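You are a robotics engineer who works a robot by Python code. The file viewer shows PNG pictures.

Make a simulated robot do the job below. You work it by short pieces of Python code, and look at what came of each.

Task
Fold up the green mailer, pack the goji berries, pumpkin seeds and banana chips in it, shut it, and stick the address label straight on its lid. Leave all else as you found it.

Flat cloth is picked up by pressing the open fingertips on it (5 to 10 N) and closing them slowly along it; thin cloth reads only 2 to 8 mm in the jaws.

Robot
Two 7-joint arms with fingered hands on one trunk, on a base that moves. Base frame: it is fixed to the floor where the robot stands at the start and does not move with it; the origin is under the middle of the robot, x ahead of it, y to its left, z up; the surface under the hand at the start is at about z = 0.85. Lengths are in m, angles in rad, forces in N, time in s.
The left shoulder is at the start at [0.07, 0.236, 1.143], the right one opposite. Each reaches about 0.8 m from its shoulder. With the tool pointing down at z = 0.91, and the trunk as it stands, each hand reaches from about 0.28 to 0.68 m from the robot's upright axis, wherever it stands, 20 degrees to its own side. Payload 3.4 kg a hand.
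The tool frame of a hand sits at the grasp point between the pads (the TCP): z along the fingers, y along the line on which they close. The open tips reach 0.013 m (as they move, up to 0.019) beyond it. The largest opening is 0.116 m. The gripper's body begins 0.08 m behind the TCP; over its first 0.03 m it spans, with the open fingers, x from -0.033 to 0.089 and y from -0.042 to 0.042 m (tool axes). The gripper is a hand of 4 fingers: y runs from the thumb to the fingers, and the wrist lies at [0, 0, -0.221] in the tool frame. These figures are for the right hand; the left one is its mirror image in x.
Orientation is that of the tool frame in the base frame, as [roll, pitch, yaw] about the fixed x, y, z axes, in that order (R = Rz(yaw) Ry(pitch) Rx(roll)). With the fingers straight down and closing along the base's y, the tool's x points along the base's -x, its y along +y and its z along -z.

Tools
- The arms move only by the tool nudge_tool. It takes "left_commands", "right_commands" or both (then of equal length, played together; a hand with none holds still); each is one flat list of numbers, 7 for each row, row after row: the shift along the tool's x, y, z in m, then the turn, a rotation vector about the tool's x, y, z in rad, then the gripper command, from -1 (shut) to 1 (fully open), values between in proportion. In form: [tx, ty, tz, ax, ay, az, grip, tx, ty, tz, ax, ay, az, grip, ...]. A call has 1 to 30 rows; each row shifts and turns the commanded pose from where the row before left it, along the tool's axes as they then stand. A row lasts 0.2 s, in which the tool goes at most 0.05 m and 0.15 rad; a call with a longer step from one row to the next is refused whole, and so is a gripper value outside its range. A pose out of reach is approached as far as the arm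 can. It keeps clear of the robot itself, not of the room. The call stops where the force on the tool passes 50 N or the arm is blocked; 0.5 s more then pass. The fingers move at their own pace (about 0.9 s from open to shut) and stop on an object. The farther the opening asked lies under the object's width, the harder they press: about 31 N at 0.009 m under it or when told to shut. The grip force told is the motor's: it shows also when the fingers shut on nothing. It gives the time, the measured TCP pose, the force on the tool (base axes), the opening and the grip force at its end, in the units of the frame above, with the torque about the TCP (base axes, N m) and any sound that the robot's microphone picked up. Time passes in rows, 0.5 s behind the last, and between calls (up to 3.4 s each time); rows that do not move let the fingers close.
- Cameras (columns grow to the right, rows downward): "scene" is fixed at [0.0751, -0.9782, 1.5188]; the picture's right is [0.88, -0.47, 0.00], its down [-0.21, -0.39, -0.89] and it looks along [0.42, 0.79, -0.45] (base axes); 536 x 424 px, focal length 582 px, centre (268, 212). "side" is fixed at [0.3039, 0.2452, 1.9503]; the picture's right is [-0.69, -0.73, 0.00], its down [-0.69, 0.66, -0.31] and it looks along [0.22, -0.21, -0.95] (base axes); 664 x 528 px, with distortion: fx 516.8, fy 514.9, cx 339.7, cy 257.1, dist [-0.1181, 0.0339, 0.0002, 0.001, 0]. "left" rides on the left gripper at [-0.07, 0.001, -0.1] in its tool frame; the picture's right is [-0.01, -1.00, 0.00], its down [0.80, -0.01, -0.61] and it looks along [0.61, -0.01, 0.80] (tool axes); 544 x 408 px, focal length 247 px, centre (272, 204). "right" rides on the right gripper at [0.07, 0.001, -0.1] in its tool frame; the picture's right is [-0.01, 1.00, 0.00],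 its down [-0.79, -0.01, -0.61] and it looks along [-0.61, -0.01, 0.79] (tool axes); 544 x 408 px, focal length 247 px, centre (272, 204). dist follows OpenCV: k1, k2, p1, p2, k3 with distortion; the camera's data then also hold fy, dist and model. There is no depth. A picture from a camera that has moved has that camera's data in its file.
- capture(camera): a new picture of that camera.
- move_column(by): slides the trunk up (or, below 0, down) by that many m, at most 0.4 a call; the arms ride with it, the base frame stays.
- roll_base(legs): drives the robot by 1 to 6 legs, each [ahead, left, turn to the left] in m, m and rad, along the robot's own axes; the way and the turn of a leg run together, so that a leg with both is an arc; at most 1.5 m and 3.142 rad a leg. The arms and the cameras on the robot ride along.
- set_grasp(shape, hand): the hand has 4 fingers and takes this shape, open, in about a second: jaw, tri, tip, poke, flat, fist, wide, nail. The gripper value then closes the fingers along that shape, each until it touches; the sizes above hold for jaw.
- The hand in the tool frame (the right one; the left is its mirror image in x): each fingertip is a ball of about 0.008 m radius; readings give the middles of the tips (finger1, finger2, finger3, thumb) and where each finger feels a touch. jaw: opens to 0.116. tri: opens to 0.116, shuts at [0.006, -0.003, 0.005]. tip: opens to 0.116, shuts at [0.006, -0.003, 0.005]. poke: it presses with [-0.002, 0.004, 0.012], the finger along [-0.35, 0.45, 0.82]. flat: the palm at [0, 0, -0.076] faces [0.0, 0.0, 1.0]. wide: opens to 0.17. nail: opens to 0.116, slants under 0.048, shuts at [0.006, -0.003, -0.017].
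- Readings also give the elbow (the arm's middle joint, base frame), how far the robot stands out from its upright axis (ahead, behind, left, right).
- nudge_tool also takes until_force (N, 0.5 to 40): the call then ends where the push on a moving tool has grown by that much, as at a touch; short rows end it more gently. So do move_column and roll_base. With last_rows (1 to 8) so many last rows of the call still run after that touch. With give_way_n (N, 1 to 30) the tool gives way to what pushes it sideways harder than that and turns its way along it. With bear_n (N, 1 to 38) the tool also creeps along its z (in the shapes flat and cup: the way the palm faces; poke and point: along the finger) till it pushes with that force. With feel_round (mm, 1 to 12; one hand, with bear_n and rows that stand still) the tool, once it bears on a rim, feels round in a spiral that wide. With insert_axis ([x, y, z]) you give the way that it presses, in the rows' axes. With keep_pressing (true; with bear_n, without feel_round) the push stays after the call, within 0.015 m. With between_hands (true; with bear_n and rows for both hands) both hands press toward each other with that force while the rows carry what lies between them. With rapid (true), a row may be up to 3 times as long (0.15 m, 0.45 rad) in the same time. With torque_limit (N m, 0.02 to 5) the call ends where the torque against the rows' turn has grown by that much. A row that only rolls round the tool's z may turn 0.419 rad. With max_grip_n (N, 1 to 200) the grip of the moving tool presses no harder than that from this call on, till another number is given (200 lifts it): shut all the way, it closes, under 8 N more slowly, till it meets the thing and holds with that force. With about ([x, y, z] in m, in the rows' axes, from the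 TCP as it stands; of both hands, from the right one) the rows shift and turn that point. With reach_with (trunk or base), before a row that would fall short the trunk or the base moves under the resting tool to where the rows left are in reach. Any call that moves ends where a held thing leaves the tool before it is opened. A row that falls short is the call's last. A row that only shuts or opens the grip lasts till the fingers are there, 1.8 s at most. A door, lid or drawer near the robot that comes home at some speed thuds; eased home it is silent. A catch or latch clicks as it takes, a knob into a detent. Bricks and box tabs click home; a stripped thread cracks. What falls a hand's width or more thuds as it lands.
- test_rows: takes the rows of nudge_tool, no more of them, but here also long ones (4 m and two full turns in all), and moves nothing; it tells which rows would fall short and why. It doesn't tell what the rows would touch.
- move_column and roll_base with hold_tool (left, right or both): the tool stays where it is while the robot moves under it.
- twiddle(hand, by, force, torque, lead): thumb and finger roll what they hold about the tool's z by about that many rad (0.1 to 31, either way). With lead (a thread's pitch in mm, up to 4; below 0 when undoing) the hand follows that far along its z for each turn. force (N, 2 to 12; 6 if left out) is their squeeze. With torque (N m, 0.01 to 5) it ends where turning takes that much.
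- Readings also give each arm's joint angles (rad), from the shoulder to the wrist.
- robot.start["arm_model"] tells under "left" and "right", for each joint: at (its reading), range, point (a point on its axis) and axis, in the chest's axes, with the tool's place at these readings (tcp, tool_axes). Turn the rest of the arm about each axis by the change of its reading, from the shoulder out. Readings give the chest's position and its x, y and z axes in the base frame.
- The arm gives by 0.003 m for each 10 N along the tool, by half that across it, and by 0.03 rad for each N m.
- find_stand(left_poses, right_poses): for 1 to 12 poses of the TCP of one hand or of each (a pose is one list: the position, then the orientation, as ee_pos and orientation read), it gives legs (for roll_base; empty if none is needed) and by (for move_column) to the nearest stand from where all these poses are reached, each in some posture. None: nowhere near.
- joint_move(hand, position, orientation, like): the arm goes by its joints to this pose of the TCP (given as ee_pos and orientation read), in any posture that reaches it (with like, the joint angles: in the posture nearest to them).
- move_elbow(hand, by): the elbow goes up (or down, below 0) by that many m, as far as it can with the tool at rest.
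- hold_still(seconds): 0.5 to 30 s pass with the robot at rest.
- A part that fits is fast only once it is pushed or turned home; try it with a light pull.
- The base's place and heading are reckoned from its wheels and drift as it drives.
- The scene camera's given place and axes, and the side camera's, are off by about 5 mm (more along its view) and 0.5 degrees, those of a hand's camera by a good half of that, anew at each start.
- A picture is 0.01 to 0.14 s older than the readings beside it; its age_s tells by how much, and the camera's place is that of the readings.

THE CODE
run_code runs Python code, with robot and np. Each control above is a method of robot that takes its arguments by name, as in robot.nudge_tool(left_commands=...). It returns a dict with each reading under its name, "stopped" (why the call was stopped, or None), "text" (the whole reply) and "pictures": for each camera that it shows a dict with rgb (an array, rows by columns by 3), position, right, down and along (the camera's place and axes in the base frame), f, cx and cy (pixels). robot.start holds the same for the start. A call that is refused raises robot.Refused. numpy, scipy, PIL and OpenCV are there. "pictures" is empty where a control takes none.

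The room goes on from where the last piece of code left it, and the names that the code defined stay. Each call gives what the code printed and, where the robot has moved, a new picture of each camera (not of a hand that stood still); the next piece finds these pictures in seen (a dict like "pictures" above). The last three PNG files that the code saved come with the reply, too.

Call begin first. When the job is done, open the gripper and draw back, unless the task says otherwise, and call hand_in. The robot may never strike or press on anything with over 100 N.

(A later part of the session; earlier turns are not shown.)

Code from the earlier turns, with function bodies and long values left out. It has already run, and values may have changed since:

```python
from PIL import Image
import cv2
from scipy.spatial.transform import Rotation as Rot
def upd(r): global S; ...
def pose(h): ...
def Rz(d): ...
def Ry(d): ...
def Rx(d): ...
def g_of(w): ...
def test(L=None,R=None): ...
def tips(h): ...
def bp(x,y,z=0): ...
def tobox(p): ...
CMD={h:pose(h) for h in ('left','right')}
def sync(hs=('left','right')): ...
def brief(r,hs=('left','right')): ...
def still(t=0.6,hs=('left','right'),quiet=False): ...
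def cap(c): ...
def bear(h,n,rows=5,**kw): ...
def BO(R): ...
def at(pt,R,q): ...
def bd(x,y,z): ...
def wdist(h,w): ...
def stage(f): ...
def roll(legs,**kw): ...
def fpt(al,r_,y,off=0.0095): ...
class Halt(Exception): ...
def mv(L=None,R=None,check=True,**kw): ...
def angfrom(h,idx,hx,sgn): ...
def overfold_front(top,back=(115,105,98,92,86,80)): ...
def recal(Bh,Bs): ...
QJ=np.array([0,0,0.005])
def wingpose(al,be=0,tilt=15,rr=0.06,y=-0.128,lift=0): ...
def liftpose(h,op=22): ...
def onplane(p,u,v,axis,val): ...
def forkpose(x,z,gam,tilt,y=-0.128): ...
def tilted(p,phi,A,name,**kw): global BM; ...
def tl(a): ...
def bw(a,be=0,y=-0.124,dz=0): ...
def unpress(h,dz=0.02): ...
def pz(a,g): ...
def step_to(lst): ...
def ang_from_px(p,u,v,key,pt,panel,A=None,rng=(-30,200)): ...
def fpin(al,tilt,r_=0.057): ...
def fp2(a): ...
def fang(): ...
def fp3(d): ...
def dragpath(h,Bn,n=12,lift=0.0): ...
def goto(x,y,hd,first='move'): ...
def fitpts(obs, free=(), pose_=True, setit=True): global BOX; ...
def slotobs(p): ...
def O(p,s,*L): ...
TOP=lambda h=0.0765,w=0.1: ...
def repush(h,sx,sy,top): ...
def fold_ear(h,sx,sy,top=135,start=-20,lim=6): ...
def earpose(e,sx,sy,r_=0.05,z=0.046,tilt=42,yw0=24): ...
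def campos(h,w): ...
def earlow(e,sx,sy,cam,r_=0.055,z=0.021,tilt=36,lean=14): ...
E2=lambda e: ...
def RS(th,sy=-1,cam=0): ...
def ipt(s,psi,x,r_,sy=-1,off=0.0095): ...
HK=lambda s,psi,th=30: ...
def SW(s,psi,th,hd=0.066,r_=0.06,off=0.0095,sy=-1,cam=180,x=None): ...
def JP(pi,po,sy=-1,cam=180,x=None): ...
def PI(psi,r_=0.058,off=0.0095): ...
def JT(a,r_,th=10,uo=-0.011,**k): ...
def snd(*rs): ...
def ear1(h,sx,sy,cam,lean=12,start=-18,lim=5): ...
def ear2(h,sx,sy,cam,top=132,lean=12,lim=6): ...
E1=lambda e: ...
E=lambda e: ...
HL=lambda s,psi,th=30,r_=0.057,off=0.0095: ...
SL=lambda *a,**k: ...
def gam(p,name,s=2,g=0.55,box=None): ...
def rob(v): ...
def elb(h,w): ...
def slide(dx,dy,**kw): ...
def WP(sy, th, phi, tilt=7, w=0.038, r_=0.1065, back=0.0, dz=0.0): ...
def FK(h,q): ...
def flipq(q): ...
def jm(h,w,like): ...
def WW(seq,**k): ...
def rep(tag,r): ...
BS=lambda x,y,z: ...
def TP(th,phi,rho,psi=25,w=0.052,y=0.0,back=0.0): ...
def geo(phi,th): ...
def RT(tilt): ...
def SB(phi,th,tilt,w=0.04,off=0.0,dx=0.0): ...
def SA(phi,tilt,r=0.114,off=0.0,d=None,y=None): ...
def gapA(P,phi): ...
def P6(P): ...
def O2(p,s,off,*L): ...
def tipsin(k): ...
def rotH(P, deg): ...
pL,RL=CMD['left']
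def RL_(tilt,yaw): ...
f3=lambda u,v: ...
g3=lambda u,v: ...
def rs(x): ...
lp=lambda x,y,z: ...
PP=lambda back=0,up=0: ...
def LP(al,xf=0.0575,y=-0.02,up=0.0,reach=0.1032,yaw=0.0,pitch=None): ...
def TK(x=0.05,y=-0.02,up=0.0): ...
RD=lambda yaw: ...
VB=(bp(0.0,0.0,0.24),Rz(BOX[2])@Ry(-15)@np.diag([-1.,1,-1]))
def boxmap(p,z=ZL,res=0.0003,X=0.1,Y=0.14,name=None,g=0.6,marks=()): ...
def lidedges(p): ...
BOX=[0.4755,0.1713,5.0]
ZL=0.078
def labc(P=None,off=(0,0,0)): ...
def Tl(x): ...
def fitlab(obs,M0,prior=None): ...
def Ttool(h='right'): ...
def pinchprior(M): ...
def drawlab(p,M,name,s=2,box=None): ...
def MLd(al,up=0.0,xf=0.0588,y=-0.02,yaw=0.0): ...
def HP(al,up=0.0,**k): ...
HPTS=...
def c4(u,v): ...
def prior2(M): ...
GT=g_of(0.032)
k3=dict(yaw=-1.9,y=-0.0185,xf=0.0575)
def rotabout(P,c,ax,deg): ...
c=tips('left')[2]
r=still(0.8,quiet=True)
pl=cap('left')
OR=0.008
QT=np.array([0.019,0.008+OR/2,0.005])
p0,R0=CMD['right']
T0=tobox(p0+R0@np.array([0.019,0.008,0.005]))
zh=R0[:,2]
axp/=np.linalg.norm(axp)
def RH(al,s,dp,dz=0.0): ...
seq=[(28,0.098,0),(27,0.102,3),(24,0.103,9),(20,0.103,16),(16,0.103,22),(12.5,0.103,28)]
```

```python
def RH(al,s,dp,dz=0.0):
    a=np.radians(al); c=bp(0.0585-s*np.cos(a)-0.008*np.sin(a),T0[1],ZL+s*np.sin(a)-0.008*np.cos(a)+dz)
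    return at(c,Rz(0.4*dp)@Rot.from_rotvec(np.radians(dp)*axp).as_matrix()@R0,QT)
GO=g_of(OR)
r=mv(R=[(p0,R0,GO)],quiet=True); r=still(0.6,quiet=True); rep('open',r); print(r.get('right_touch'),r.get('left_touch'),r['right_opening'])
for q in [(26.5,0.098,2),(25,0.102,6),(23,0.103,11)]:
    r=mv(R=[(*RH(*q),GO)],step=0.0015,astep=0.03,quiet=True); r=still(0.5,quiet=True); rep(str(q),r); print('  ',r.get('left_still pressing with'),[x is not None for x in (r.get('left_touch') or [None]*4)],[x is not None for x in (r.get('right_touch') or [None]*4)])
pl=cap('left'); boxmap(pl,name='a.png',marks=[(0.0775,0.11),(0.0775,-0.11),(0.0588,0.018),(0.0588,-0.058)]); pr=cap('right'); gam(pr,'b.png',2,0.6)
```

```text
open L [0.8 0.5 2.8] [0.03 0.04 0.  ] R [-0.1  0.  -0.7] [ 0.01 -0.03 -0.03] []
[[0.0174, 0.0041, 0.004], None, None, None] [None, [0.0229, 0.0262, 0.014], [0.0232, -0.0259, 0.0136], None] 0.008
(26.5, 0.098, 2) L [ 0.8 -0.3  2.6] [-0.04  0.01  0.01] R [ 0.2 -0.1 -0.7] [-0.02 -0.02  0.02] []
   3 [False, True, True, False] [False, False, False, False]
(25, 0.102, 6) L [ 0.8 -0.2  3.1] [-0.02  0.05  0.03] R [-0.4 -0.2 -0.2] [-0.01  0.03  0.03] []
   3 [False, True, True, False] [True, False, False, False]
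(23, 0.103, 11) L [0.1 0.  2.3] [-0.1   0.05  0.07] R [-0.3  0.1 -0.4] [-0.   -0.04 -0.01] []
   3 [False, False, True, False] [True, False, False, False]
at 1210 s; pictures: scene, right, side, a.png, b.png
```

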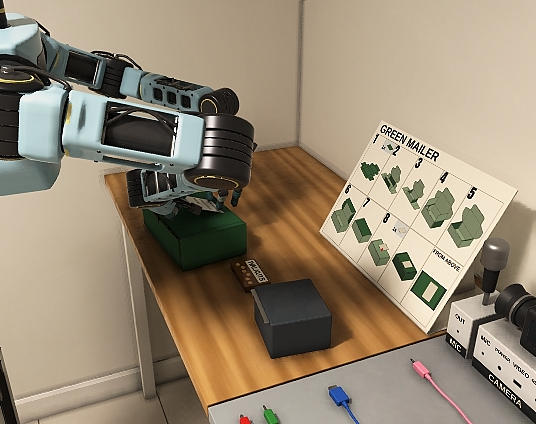

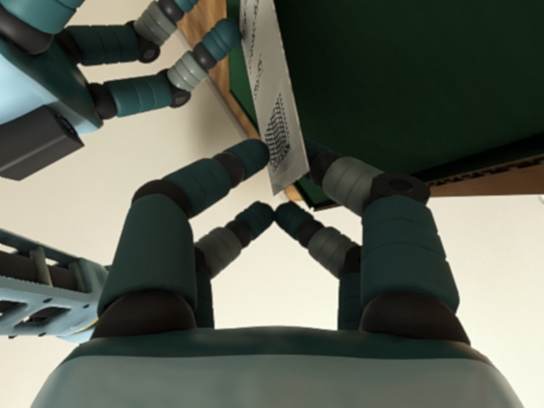

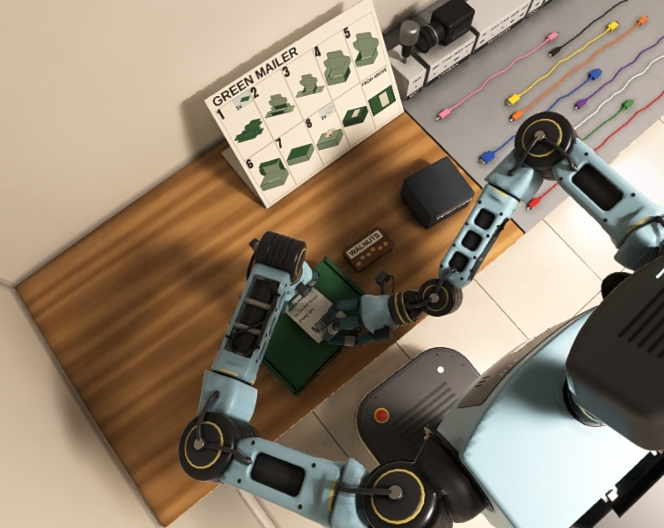

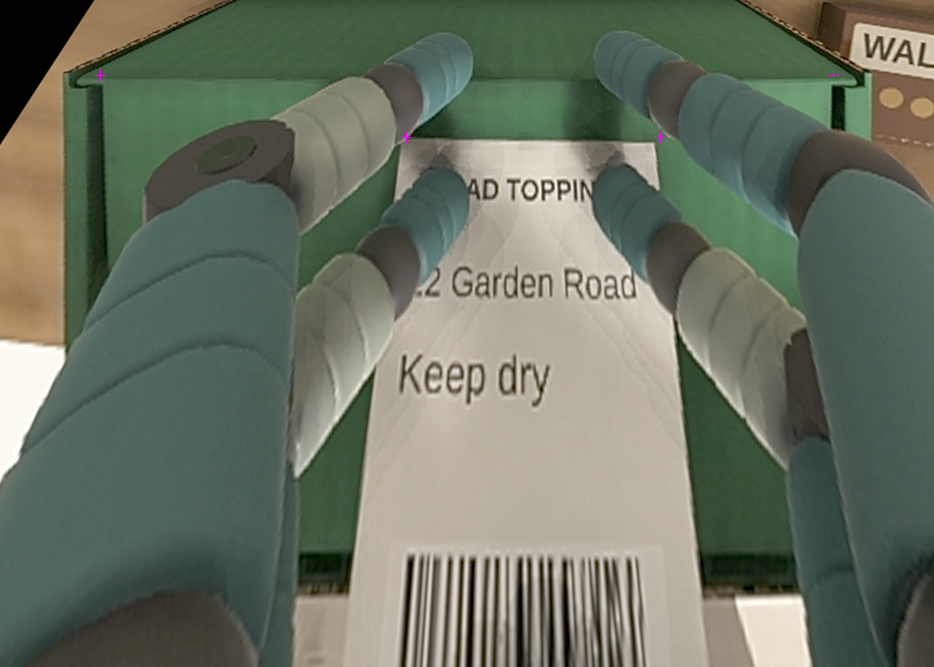

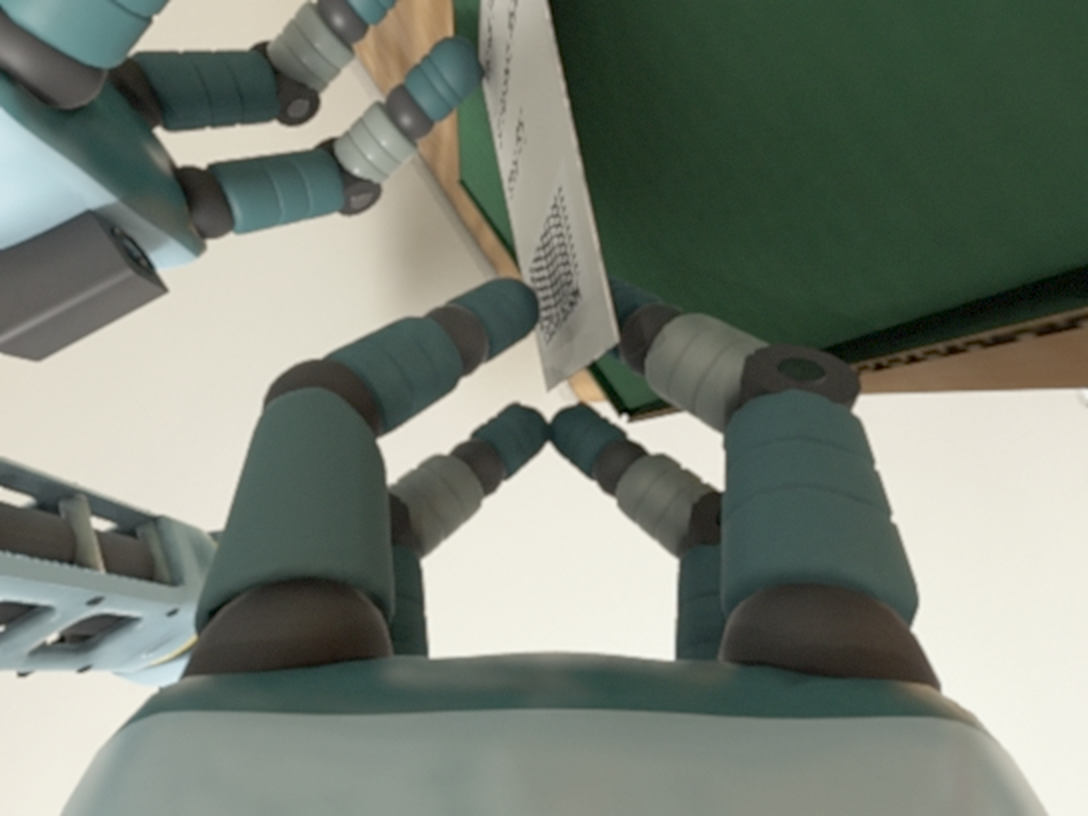

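```python
OR=0.018; QT=np.array([0.019,0.008+OR/2,0.005]); GO=g_of(OR)
for q in [(22,0.103,14),(19,0.103,19),(16,0.103,24),(13,0.104,29)]:
    r=mv(R=[(*RH(*q),GO)],step=0.0012,astep=0.03,quiet=True); r=still(0.5,quiet=True); f=rep(str(q),r); print('  ',r.get('left_still pressing with'),[x is not None for x in (r.get('left_touch') or [None]*4)],[x is not None for x in (r.get('right_touch') or [None]*4)],tobox(tips('right')[0]).round(4))
    if np.linalg.norm(r['right_mean force'])>3: break
pl=cap('left'); boxmap(pl,name='a.png',marks=[(0.0775,0.11),(0.0775,-0.11),(0.0588,0.018),(0.0588,-0.058)]); pr=cap('right'); gam(pr,'b.png',2,0.6)
```

```text
(22, 0.103, 14) L [0.7 0.3 3.6] [-0.07  0.08 -0.02] R [-0.1 -0.  -0.4] [ 0.03 -0.03  0.  ] []
   3 [False, False, True, False] [False, False, False, False] [-0.0389 -0.026   0.1068]
(19, 0.103, 19) L [ 0.5 -0.4  3.2] [-0.07  0.07 -0.01] R [-0.1 -0.1 -0. ] [ 0.02 -0.   -0.01] []
   3 [False, False, True, False] [False, False, False, False] [-0.0406 -0.0262  0.1023]
(16, 0.103, 24) L [ 0.6 -0.3  3.3] [-0.09  0.05  0.02] R [ 0.1 -0.1 -0.1] [-0.01  0.   -0.02] []
   3 [False, False, True, False] [False, False, False, False] [-0.0433 -0.0254  0.0971]
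(13, 0.104, 29) L [ 0.1 -0.1  2.1] [-0.09  0.05  0.02] R [ 0.1 -0.1 -0.2] [ 0.01 -0.   -0.04] []
   3 [False, False, True, False] [True, False, False, False] [-0.0453 -0.0261  0.0923]
at 1219 s; pictures: scene, right, side, a.png, b.png
```

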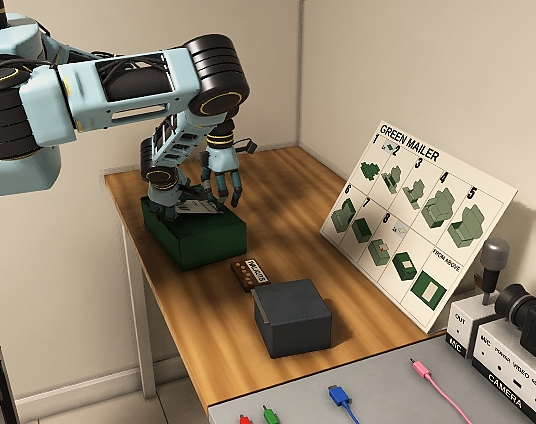

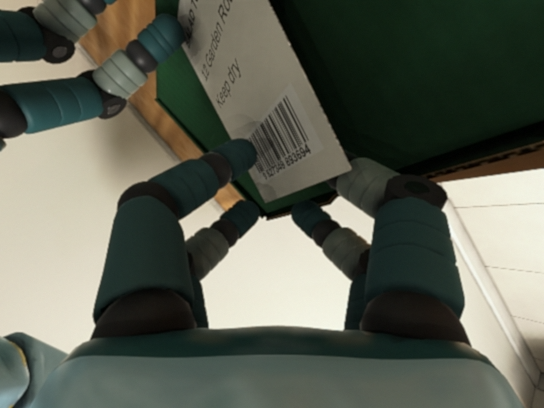

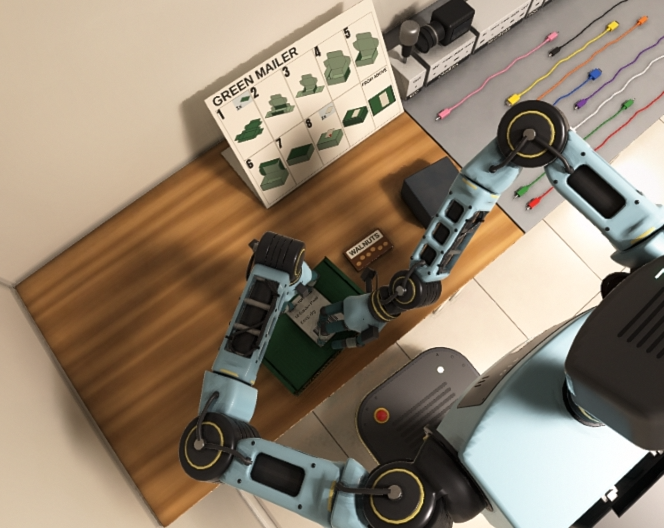

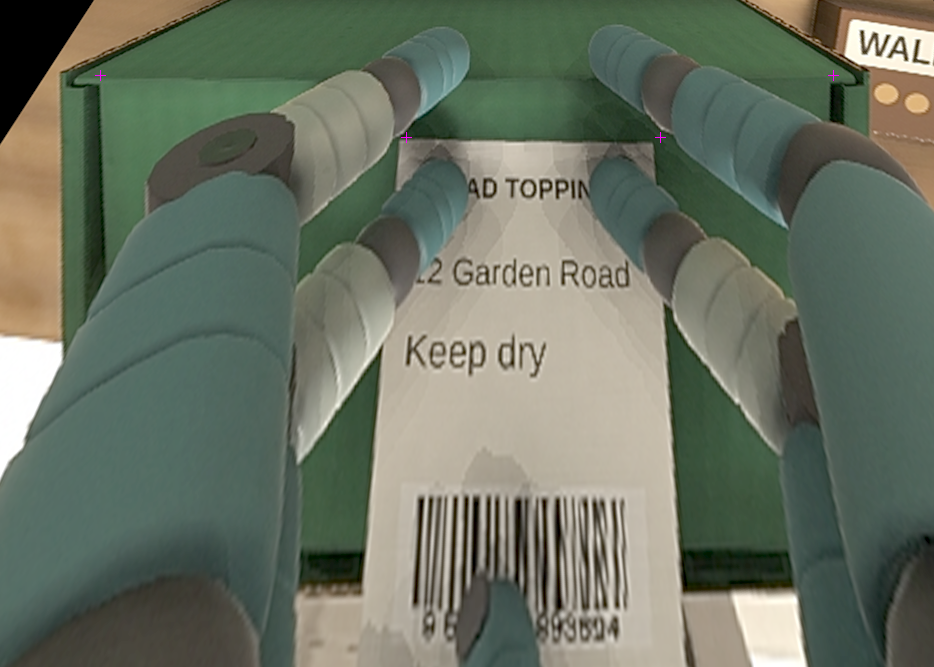

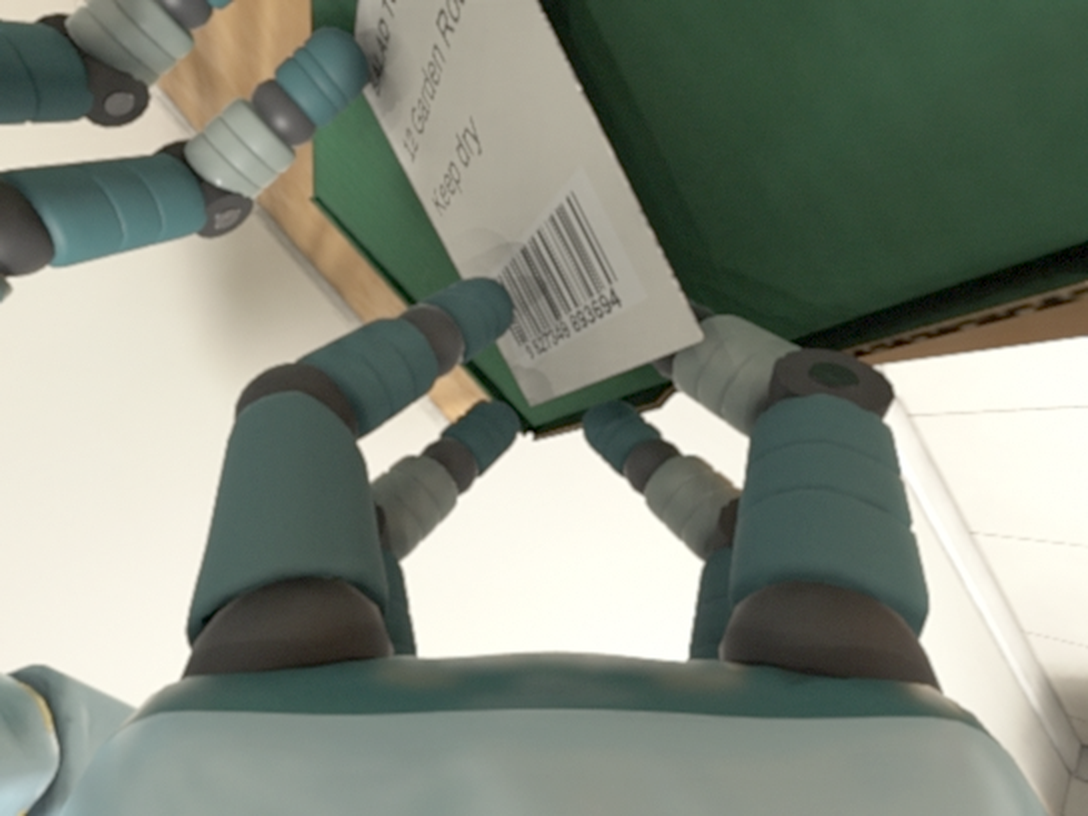

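```python
p,R=CMD['right']
for dx in (0.008,0.014,0.02,0.03):
    r=mv(R=[(p+bd(-dx,0,-0.002),R,GO)],step=0.001,quiet=True); r2=still(0.5,quiet=True); f=rep(str(dx),r2); print('  ',snd(r),r2.get('left_still pressing with'),[x is not None for x in (r2.get('left_touch') or [None]*4)],[x is not None for x in (r2.get('right_touch') or [None]*4)],tobox(tips('right')[0]).round(4),tobox(tips('left')[2]).round(4))
    if np.linalg.norm(r2['right_mean force'])>3: break
pl=cap('left'); boxmap(pl,name='a.png',marks=[(0.0775,0.11),(0.0775,-0.11),(0.0588,0.018),(0.0588,-0.058)]); pr=cap('right'); gam(pr,'b.png',2,0.6)
```

```text
0.008 L [ 0.1 -0.1  2.9] [-0.09  0.06  0.  ] R [-0.1  0.  -0.1] [ 0.02  0.03 -0.01] []
   [] 3 [False, False, True, False] [False, False, False, False] [-0.0532 -0.0253  0.0914] [ 0.0522 -0.0408  0.09  ]
0.014 L [0.4 0.4 3.4] [-0.07  0.11  0.  ] R [ 0.3 -0.1 -0.8] [ 0.01 -0.   -0.02] []
   [] 3 [False, False, True, False] [True, False, False, False] [-0.0588 -0.0237  0.0907] [ 0.0516 -0.0419  0.0883]
0.02 L [-0.1 -0.7  2.1] [-0.11  0.06 -0.03] R [-0.1 -0.1  0.3] [-0.02  0.    0.  ] []
   [] 3 [False, False, True, False] [False, False, False, False] [-0.0645 -0.0239  0.0914] [ 0.0521 -0.0436  0.0865]
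0.03 L [ 0.7 -0.8  2.5] [-0.09  0.04  0.03] R [0.1 0.2 0.3] [ 0.01  0.02 -0.01] []
   [] 3 [False, False, True, False] [False, False, False, False] [-0.0754 -0.024   0.0898] [ 0.0519 -0.0444  0.0872]
at 1230 s; pictures: scene, right, side, a.png, b.png
```

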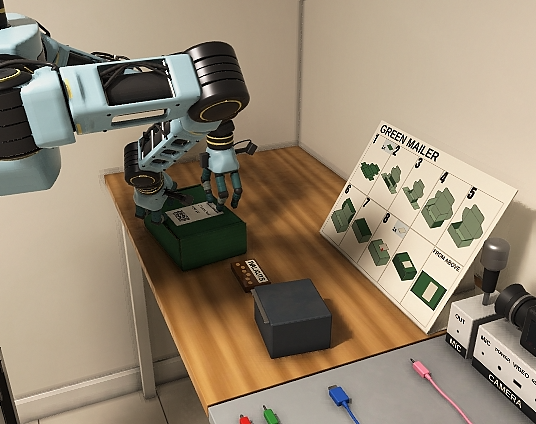

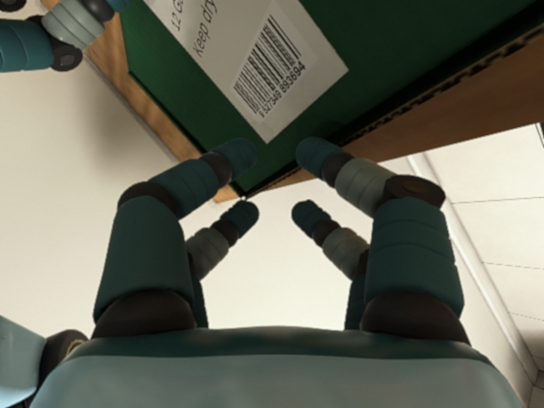

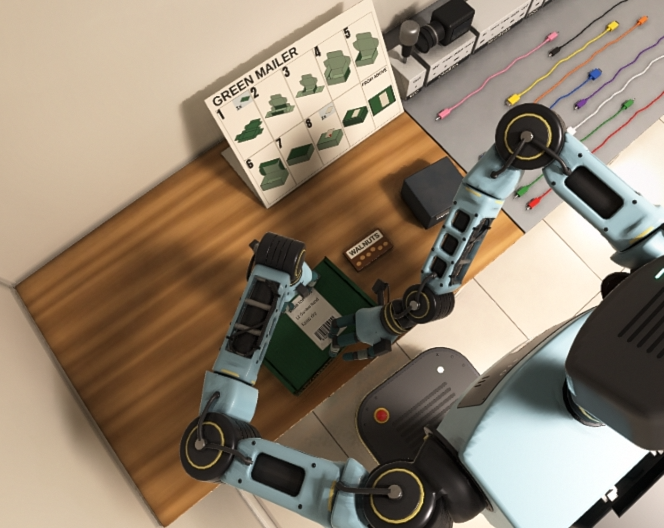

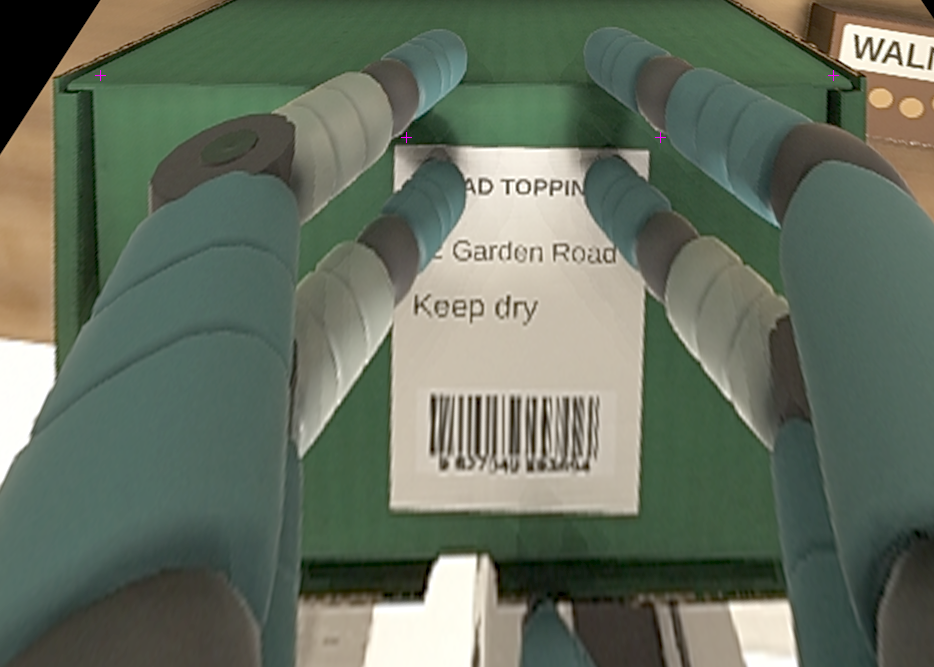

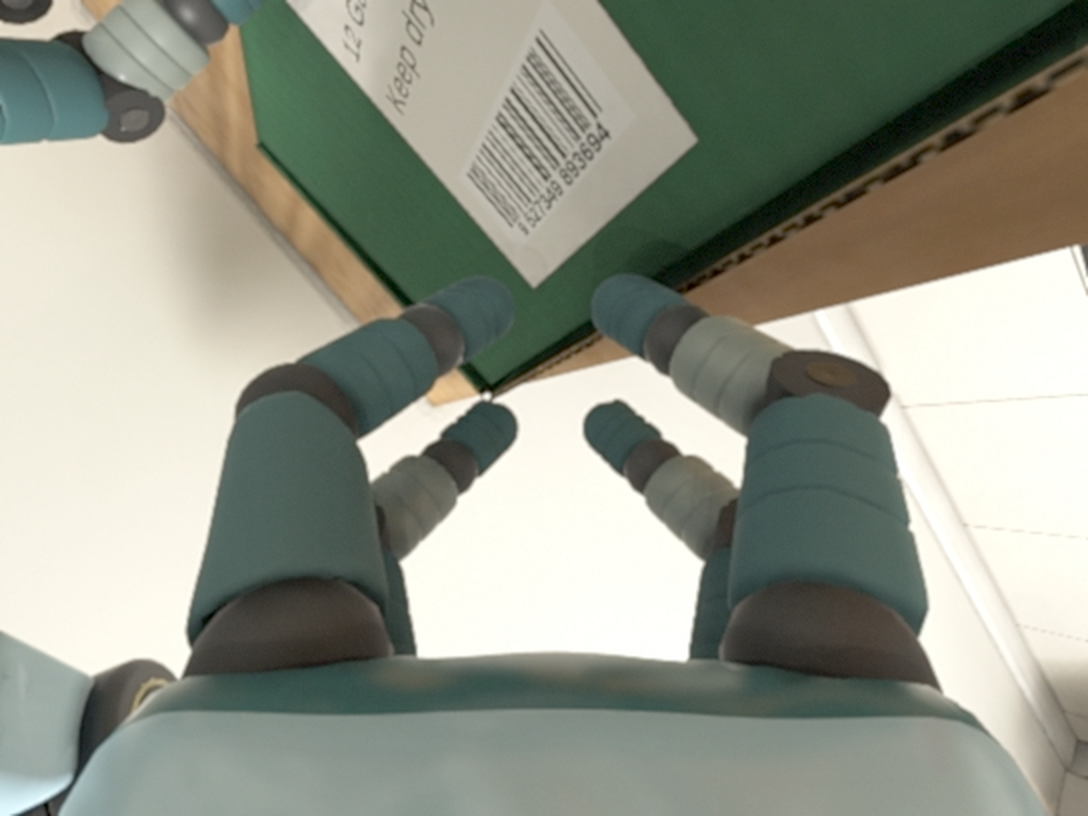

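```python
p,R=CMD['right']
r=mv(R=[(p+bd(-0.015,0,0.03),R,GO),(p+bd(-0.01,-0.10,0.08),R,GO),(np.array([0.47,-0.12,1.12]),Rz(-40)@R,GO)],step=0.02,quiet=True)
sync(['left']); pL,RL=CMD['left']
r=mv(L=[(pL+[0,0,0.012],RL,GT)],step=0.003,quiet=True)
def PR(x,up,y=-0.0165): return at(bp(x,y,0.0785-0.021*(0.076-x)+0.0085+up),Rz(BOX[2])@Ry(-1.2)@np.diag([-1.,1,-1]),QJ)
for x in (0.0,0.028,-0.028):
    r=mv(L=[(*PR(x,0.012),GT),(*PR(x,0.004),GT)],step=0.006,quiet=True)
    r=bear('left',10,rows=20); r2=still(1.0,quiet=True); print(x,snd(r,r2),r2['left_mean force'],[v is not None for v in (r2.get('left_touch') or [None]*4)],np.array([tobox(v) for v in tips('left')]).round(4).tolist())
    pL,RL=pose('left'); r=mv(L=[(pL+[0,0,0.014],RL,GT)],step=0.003,quiet=True)
VB=(bp(0.0,0.0,0.22),Rz(BOX[2])@Ry(-18)@np.diag([-1.,1,-1]))
r=mv(L=[(bp(-0.02,-0.015,0.15),RL,GT),(*VB,1)],step=0.02); still(0.8,quiet=True)
pl=cap('left'); boxmap(pl,name='a.png',marks=[(0.0775,0.11),(0.0775,-0.11),(0.0588,0.018),(0.0588,-0.058)]);
```

```text
Traceback (most recent call last):
  File "code187", line 3, in <module>
    r=mv(R=[(p+bd(-0.015,0,0.03),R,GO),(p+bd(-0.01,-0.10,0.08),R,GO),(np.array([0.47,-0.12,1.12]),Rz(-40)@R,GO)],step=0.02,quiet=True)
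  File "code30", line 11, in mv
    raise Halt(t['text'][:900])
Halt: right hand would fall short: row 6, 7, 8 (row 6: joint 4 at its end (1 is at the shoulder); short by 0.004 m and 0.017 rad; the last pose is in reach with the trunk moved by 0.1 m; with reach_with the robot looks for a place from which the rows are in reach)
right fingertips at the last pose, as now bent (base frame): [[0.463, -0.136, 1.1], [0.456, -0.1, 1.11], [0.482, -0.101, 1.131], [0.489, -0.136, 1.122]]
at 1230 s; pictures: scene, side
```

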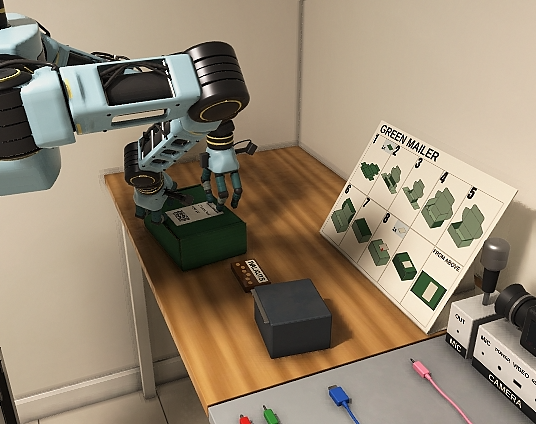

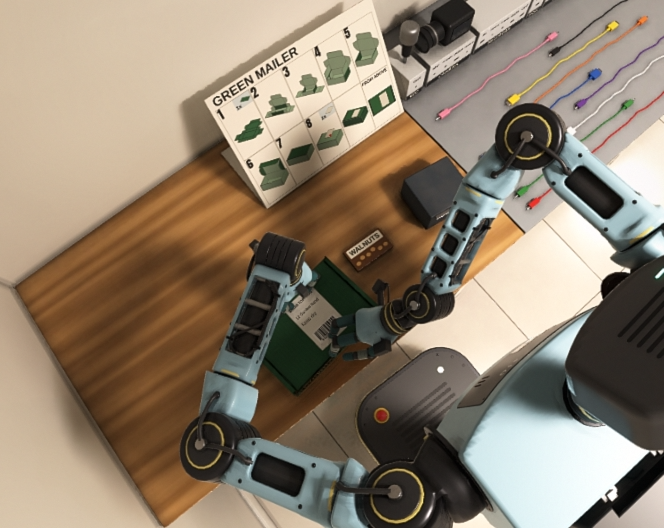

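```python
p,R=CMD['right']
r=mv(R=[(p+bd(-0.015,0,0.03),R,GO),(p+bd(0.0,-0.10,0.08),RL_(25,50),GO),(np.array([0.50,-0.10,1.10]),RL_(10,20),GO)],step=0.02,quiet=True)
sync(['left']); pL,RL=CMD['left']
r=mv(L=[(pL+[0,0,0.012],RL,GT)],step=0.003,quiet=True)
def PR(x,up,y=-0.0165): return at(bp(x,y,0.0785-0.021*(0.076-x)+0.0085+up),Rz(BOX[2])@Ry(-1.2)@np.diag([-1.,1,-1]),QJ)
for x in (0.0,0.028,-0.028):
    r=mv(L=[(*PR(x,0.012),GT),(*PR(x,0.004),GT)],step=0.006,quiet=True)
    r=bear('left',10,rows=20); r2=still(1.0,quiet=True); print(x,snd(r,r2),r2['left_mean force'],[v is not None for v in (r2.get('left_touch') or [None]*4)],np.array([tobox(v) for v in tips('left')]).round(4).tolist())
    pL,RL=pose('left'); r=mv(L=[(pL+[0,0,0.014],RL,GT)],step=0.003,quiet=True)
VB=(bp(0.0,0.0,0.22),Rz(BOX[2])@Ry(-18)@np.diag([-1.,1,-1]))
r=mv(L=[(bp(-0.02,-0.015,0.15),RL,GT),(*VB,1)],step=0.02); still(0.8,quiet=True)
pl=cap('left'); boxmap(pl,name='a.png',marks=[(0.0775,0.11),(0.0775,-0.11),(0.0588,0.018),(0.0588,-0.058)]);
```

```text
t=1244.4
 l p=[0.4768 0.1538 0.9412] box=[-0.0002 -0.0175  0.0897] o=[-179.7    1.7 -174.9] F=[-0.3, -0.4, 12.4] T=[-0.03, -0.19, 0.12] open=0.0320 gf=0.0 elbow=[0.34 0.43 1.19]
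  left_mean force: [-0.77, 0.27, 9.52]
  left_touch: [[-0.0194, 0.0268, 0.0143], None, None, [-0.0188, -0.0255, 0.0147]]
  right_mean force: [-0.06, -0.06, 0.03]
0.0 [] [-0.15, 0.38, 11.79] [True, False, True, True] [[0.019, 0.0078, 0.0857], [-0.0197, 0.0068, 0.0846], [-0.0187, -0.0417, 0.0838], [0.0185, -0.042, 0.0852]]
t=1252.9
 l p=[0.5044 0.1574 0.9425] box=[ 0.0276 -0.0164  0.091 ] o=[-180.     1.2 -175.1] F=[-0.9, 2.1, 9.8] T=[0.02, -0.17, -0.09] open=0.0324 gf=0.0 elbow=[0.35 0.42 1.19]
  left_mean force: [-0.67, 0.15, 9.73]
  left_touch: [[-0.02, 0.0276, 0.0134], [0.0175, 0.0269, 0.0132], None, [-0.0196, -0.0267, 0.0143]]
  right_mean force: [-0.03, 0.01, -0.01]
0.028 [] [-1.42, 0.41, 10.16] [True, False, True, True] [[0.0479, 0.0073, 0.0869], [0.0093, 0.0073, 0.086], [0.0094, -0.0377, 0.0851], [0.0468, -0.0394, 0.0873]]
t=1262.4
 l p=[0.4487 0.1546 0.9402] box=[-0.0282 -0.0143  0.0887] o=[ 179.9    1.1 -175.2] F=[-1.5, 1.6, 8.1] T=[-0.04, -0.16, 0.0] open=0.0338 gf=0.0 elbow=[0.33 0.43 1.18]
  left_mean force: [-1.3, 0.4, 9.46]
  left_touch: [[-0.0216, 0.0253, 0.012], None, None, [-0.0201, -0.0261, 0.0127]]
  right_mean force: [-0.01, 0.16, 0.07]
-0.028 [] [-1.33, 0.25, 8.03] [True, False, False, True] [[-0.0087, 0.0098, 0.0855], [-0.0467, 0.0095, 0.0849], [-0.0466, -0.0387, 0.0837], [-0.009, -0.039, 0.0856]]
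t=1266.9
 l p=[0.4762 0.1712 1.0705] box=[ 0.0007 -0.0002  0.219 ] o=[ 179.9   17.8 -174.7] F=[0.2, 1.4, 0.6] T=[-0.01, 0.02, 0.0] open=0.1156 gf=0.0 elbow=[0.34 0.45 1.22]
at 1268 s; pictures: scene, right, left, side, a.png
```

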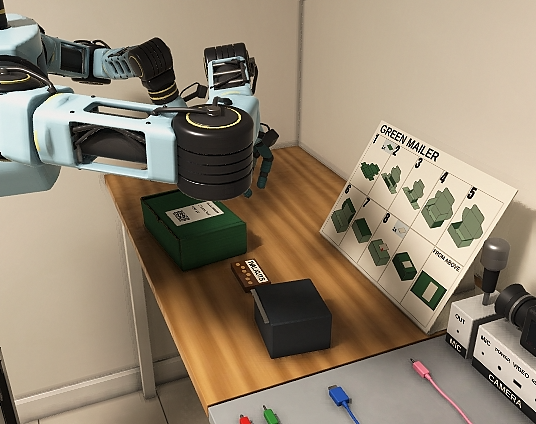

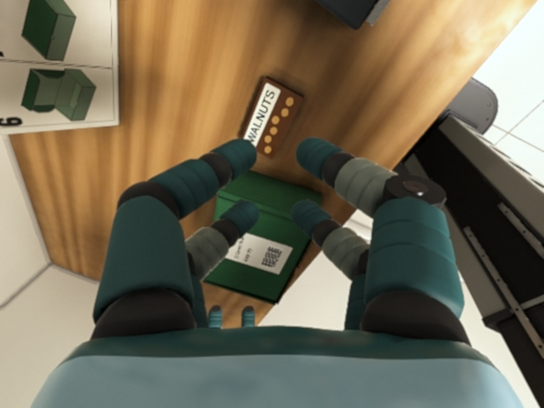

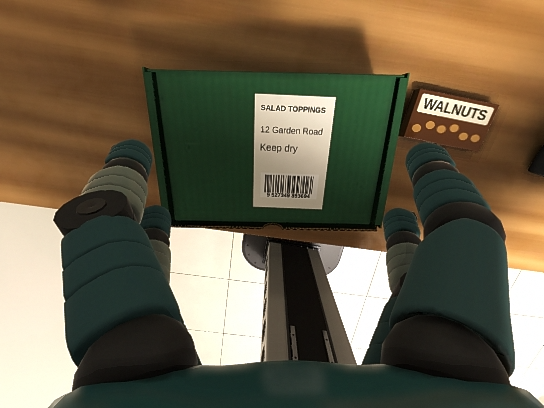

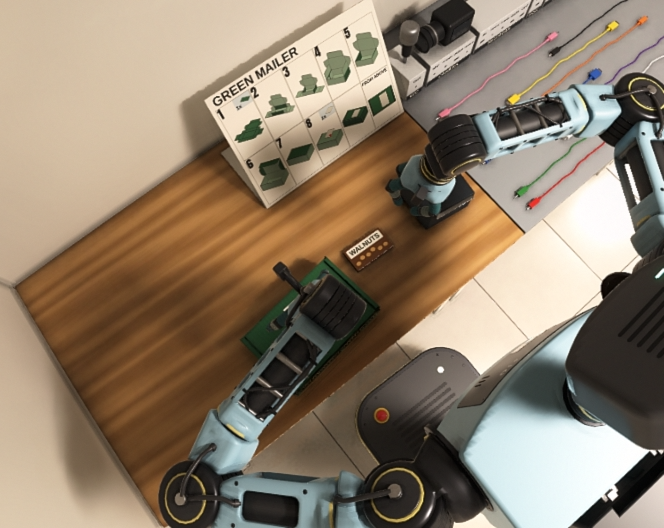

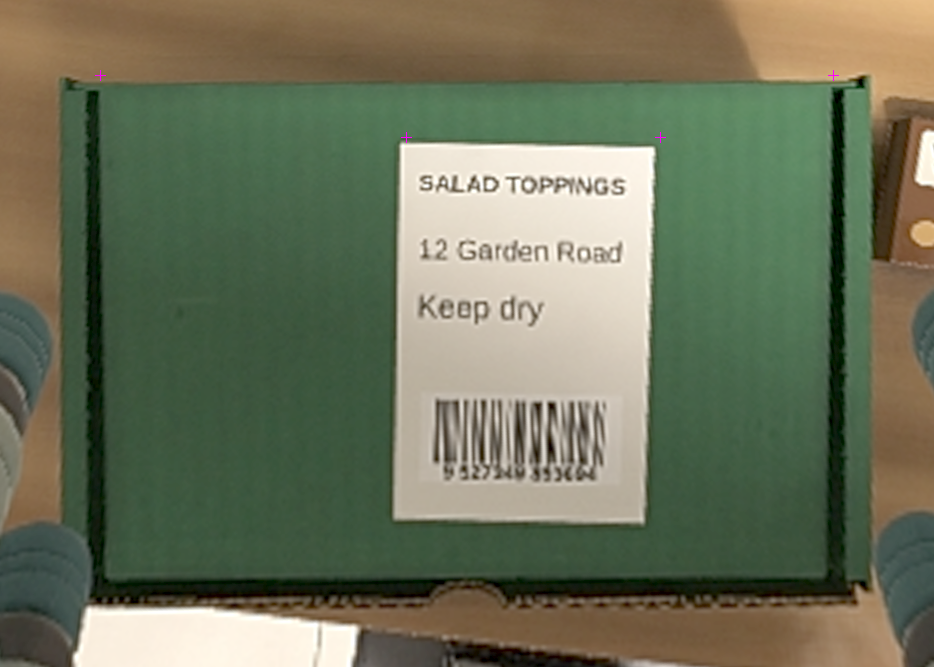

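```python
def labmeas(p):
    im,xs,ys=boxmap(p); f=im.astype(float); m=((f[...,2]>0.55*f[...,1])&(f[...,0]>0.85*f[...,1])&(f.sum(2)>200)).astype(np.uint8)
    m[:110]=0; m[555:]=0; m[:,:330]=0; m[:,730:]=0
    m=cv2.morphologyEx(m,cv2.MORPH_CLOSE,np.ones((15,15),np.uint8))
    c=max(cv2.findContours(m,cv2.RETR_EXTERNAL,cv2.CHAIN_APPROX_NONE)[0],key=cv2.contourArea); (cx,cy),(w,h),a=cv2.minAreaRect(c)
    return round(0.1-cy*0.0003,4),round(0.14-cx*0.0003,4),round(w*0.3,1),round(h*0.3,1),round((a+45)%90-45,2)
print(labmeas(pl))
r=mv(L=[(bp(-0.01,-0.015,0.15),PR(0,0)[1],GT),(*PR(0,0.012),GT),(*PR(0,0.004),GT)],step=0.015,quiet=True)
r=bear('left',4,rows=10); pA=cap('left')
r=upd(robot.nudge_tool(left_commands=[0,0.001,0,0,0,0,GT]*6+[0,0,0,0,0,0,GT]*3,bear_n=4)); sync(['left']); brief(r,['left']); pB=cap('left')
pL,RL=pose('left'); r=mv(L=[(pL+[0,0,0.014],RL,GT)],step=0.003,quiet=True)
r=mv(L=[(bp(-0.01,-0.015,0.15),RL,GT),(*VB,1)],step=0.02,quiet=True); still(0.8,quiet=True)
pl=cap('left'); print(labmeas(pl)); boxmap(pl,name='a.png',marks=[(0.0775,0.11),(0.0775,-0.11),(0.0588,0.018),(0.0588,-0.058)])
im=Image.new('RGB',(1088,408)); im.paste(Image.fromarray(pA['rgb']),(0,0)); im.paste(Image.fromarray(pB['rgb']),(544,0)); im.save('b.png')
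```

```text
(0.0003, -0.017, 77.2, 113.8, 1.09)
t=1272.5
 l p=[0.4784 0.1534 0.9424] box=[ 0.0013 -0.0181  0.0909] o=[-179.9    1.3 -174.8] F=[-0.5, 0.3, 5.0] T=[-0.12, -0.11, 0.05] open=0.0309 gf=0.0 elbow=[0.33 0.43 1.17]
  left_mean force: [-0.01, -0.03, 3.66]
  left_touch: [None, None, None, [-0.0233, -0.0259, 0.0139]]
  right_mean force: [-0.02, 0.02, -0.02]
t=1274.5
 l p=[0.4786 0.1578 0.943 ] box=[ 0.0019 -0.0137  0.0915] o=[-179.7    1.2 -174.9] F=[0.3, -1.6, 4.9] T=[-0.12, -0.11, -0.06] open=0.0312 gf=0.0 elbow=[0.33 0.43 1.17]
  left_mean force: [0.09, -1.64, 3.89]
  left_touch: [None, None, None, [-0.0185, -0.0258, 0.0137]]
  right_mean force: [-0.02, 0.03, 0.09]
(0.0017, -0.0156, 77.3, 113.7, 1.25)
at 1279 s; pictures: scene, side, a.png, b.png
```

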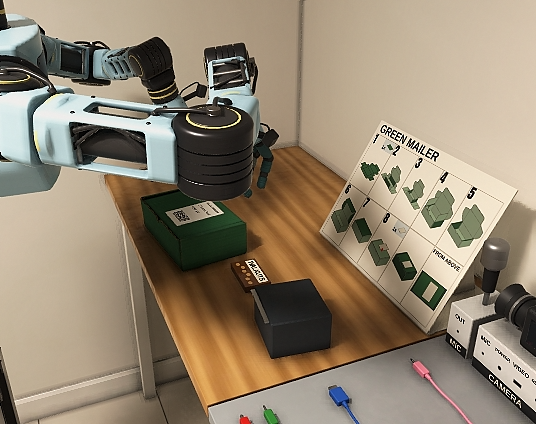

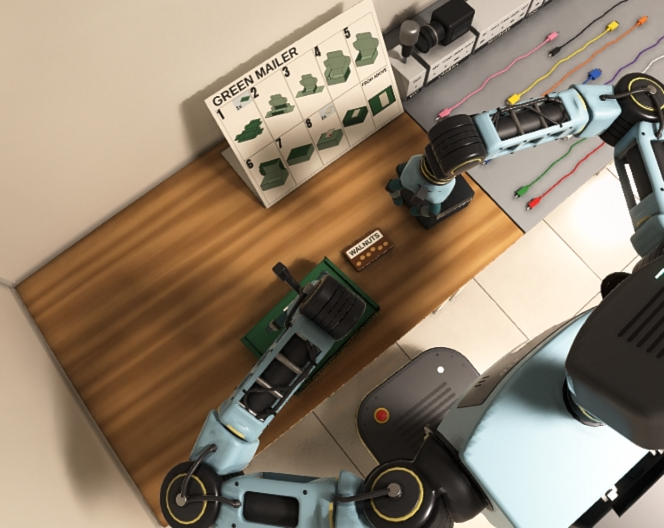

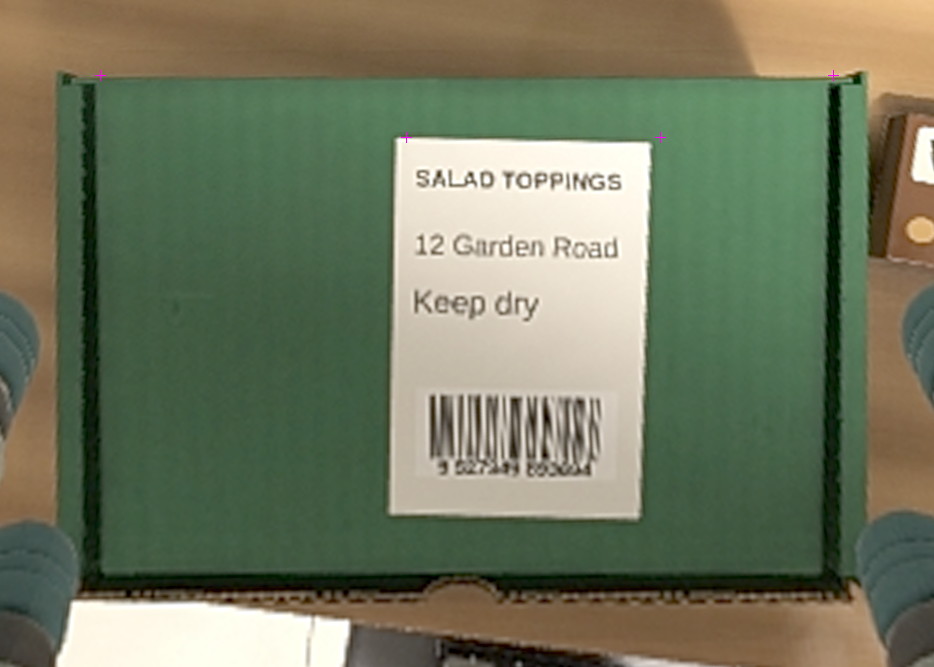

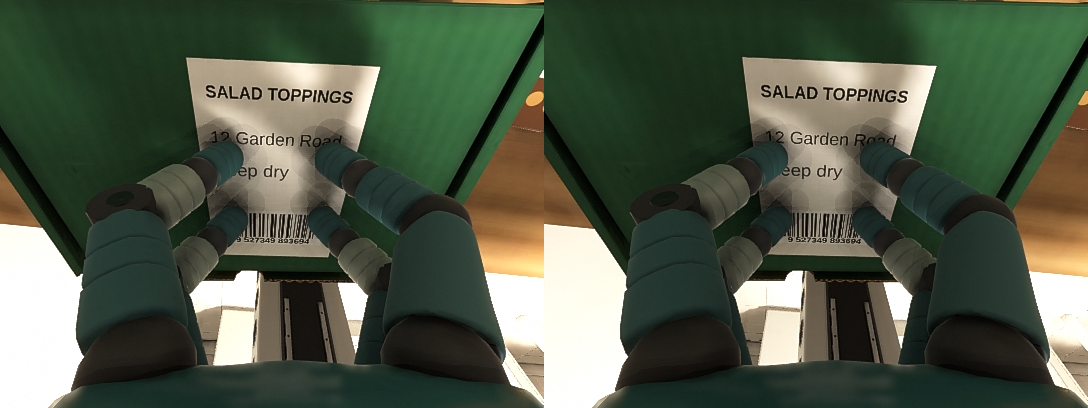

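```python
def PF(x,up,y=-0.0165): return at(bp(x,y,0.0785-0.021*(0.076-x)+0.009+up),Rz(BOX[2])@Rx(-0.3)@Ry(3)@np.diag([-1.,1,-1]),np.array([0.019,0,0.005]))
print([tobox(PF(0,0)[0]+PF(0,0)[1]@np.array([s*0.019,0,0.005])).round(4) for s in (1,-1)])
first=True
for op in (0.042,0.006):
    g=g_of(op)
    W=([(bp(0.03,-0.015,0.15),PF(0,0)[1],g)] if first else [])+[(*PF(0.047,0.015),g),(*PF(0.047,0.004),g)]; first=False
    r=mv(L=W,step=0.015,quiet=True)
    r=bear('left',7,rows=10)
    d=pose('left')[1].T@bd(-1,0,-0.021)*0.004
    r=upd(robot.nudge_tool(left_commands=[float(d[0]),float(d[1]),float(d[2]),0,0,0,g]*24+[0,0,0,0,0,0,g]*5,bear_n=7)); sync(['left']); brief(r,['left']); print(snd(r),np.array([tobox(v) for v in tips('left')]).round(4).tolist())
    pL,RL=pose('left'); r=mv(L=[(pL+[0,0,0.02],RL,g)],step=0.004,quiet=True)
r=mv(L=[(bp(-0.02,-0.015,0.15),RL,g),(*VB,1)],step=0.02,quiet=True); still(0.8,quiet=True)
pl=cap('left'); print(labmeas(pl)); boxmap(pl,name='a.png',marks=[(0.0775,0.11),(0.0775,-0.11),(0.0588,0.018),(0.0588,-0.058)]);
```

```text
[array([ 0.    , -0.0165,  0.0859]), array([ 0.0379, -0.0165,  0.0839])]
t=1283.7
 l p=[0.5422 0.1636 0.9428] box=[ 0.0658 -0.0135  0.0913] o=[ 180.    -3.3 -174.9] F=[0.5, 2.2, 8.9] T=[0.09, 0.1, -0.02] open=0.0422 gf=0.1 elbow=[0.36 0.4  1.17]
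  left_mean force: [0.73, 0.61, 5.86]
  left_touch: [None, [0.0133, 0.0321, 0.0125], [0.0142, -0.0314, 0.0126], None]
  right_mean force: [0.04, 0.08, -0.05]
t=1290.1
 l p=[0.4462 0.1562 0.9418] box=[-0.0305 -0.0125  0.0903] o=[ 179.7   -3.  -175. ] F=[2.8, 0.2, 6.6] T=[0.02, -0.12, -0.1] open=0.0420 gf=0.1 elbow=[0.32 0.43 1.16]
  left_mean force: [3.06, -0.22, 6.52]
  left_touch: [[-0.0151, 0.0319, 0.0145], None, [0.0141, -0.0321, 0.014], [-0.0147, -0.0305, 0.0128]]
  right_mean force: [0.16, -0.05, 0.05]
[] [[-0.012, 0.0164, 0.0842], [-0.0502, 0.018, 0.0865], [-0.0498, -0.0415, 0.0862], [-0.0117, -0.0414, 0.0847]]
t=1296.2
 l p=[0.5407 0.1587 0.9224] box=[ 0.0639 -0.0182  0.0709] o=[-179.8   -3.2 -175. ] F=[0.0, 0.2, -0.1] T=[0.02, 0.03, 0.02] open=0.0055 gf=0.1 elbow=[0.35 0.39 1.16]
  left_mean force: [0.37, 0.03, -0.43]
  right_mean force: [-0.13, -0.21, 0.03]
t=1302.3
 l p=[0.4428 0.1496 0.8649] box=[-0.0345 -0.0188  0.0134] o=[-179.6   -2.9 -175. ] F=[-0.9, 0.3, 6.9] T=[-0.01, -0.13, -0.02] open=0.0063 gf=0.1 elbow=[0.31 0.42 1.13]
  left_mean force: [0.98, 0.01, 4.94]
  left_touch: [[-0.023, 0.0109, 0.0133], [0.0272, 0.0218, -0.0112], None, [-0.0237, -0.0115, 0.0147]]
  right_mean force: [0.02, -0.07, -0.1]
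[] [[-0.0152, -0.008, 0.0087], [-0.0538, -0.0074, 0.0088], [-0.0536, -0.0298, 0.0101], [-0.015, -0.03, 0.0083]]
(0.0261, -0.0188, 81.9, 119.7, 0.0)
at 1307 s; pictures: scene, side, a.png
```

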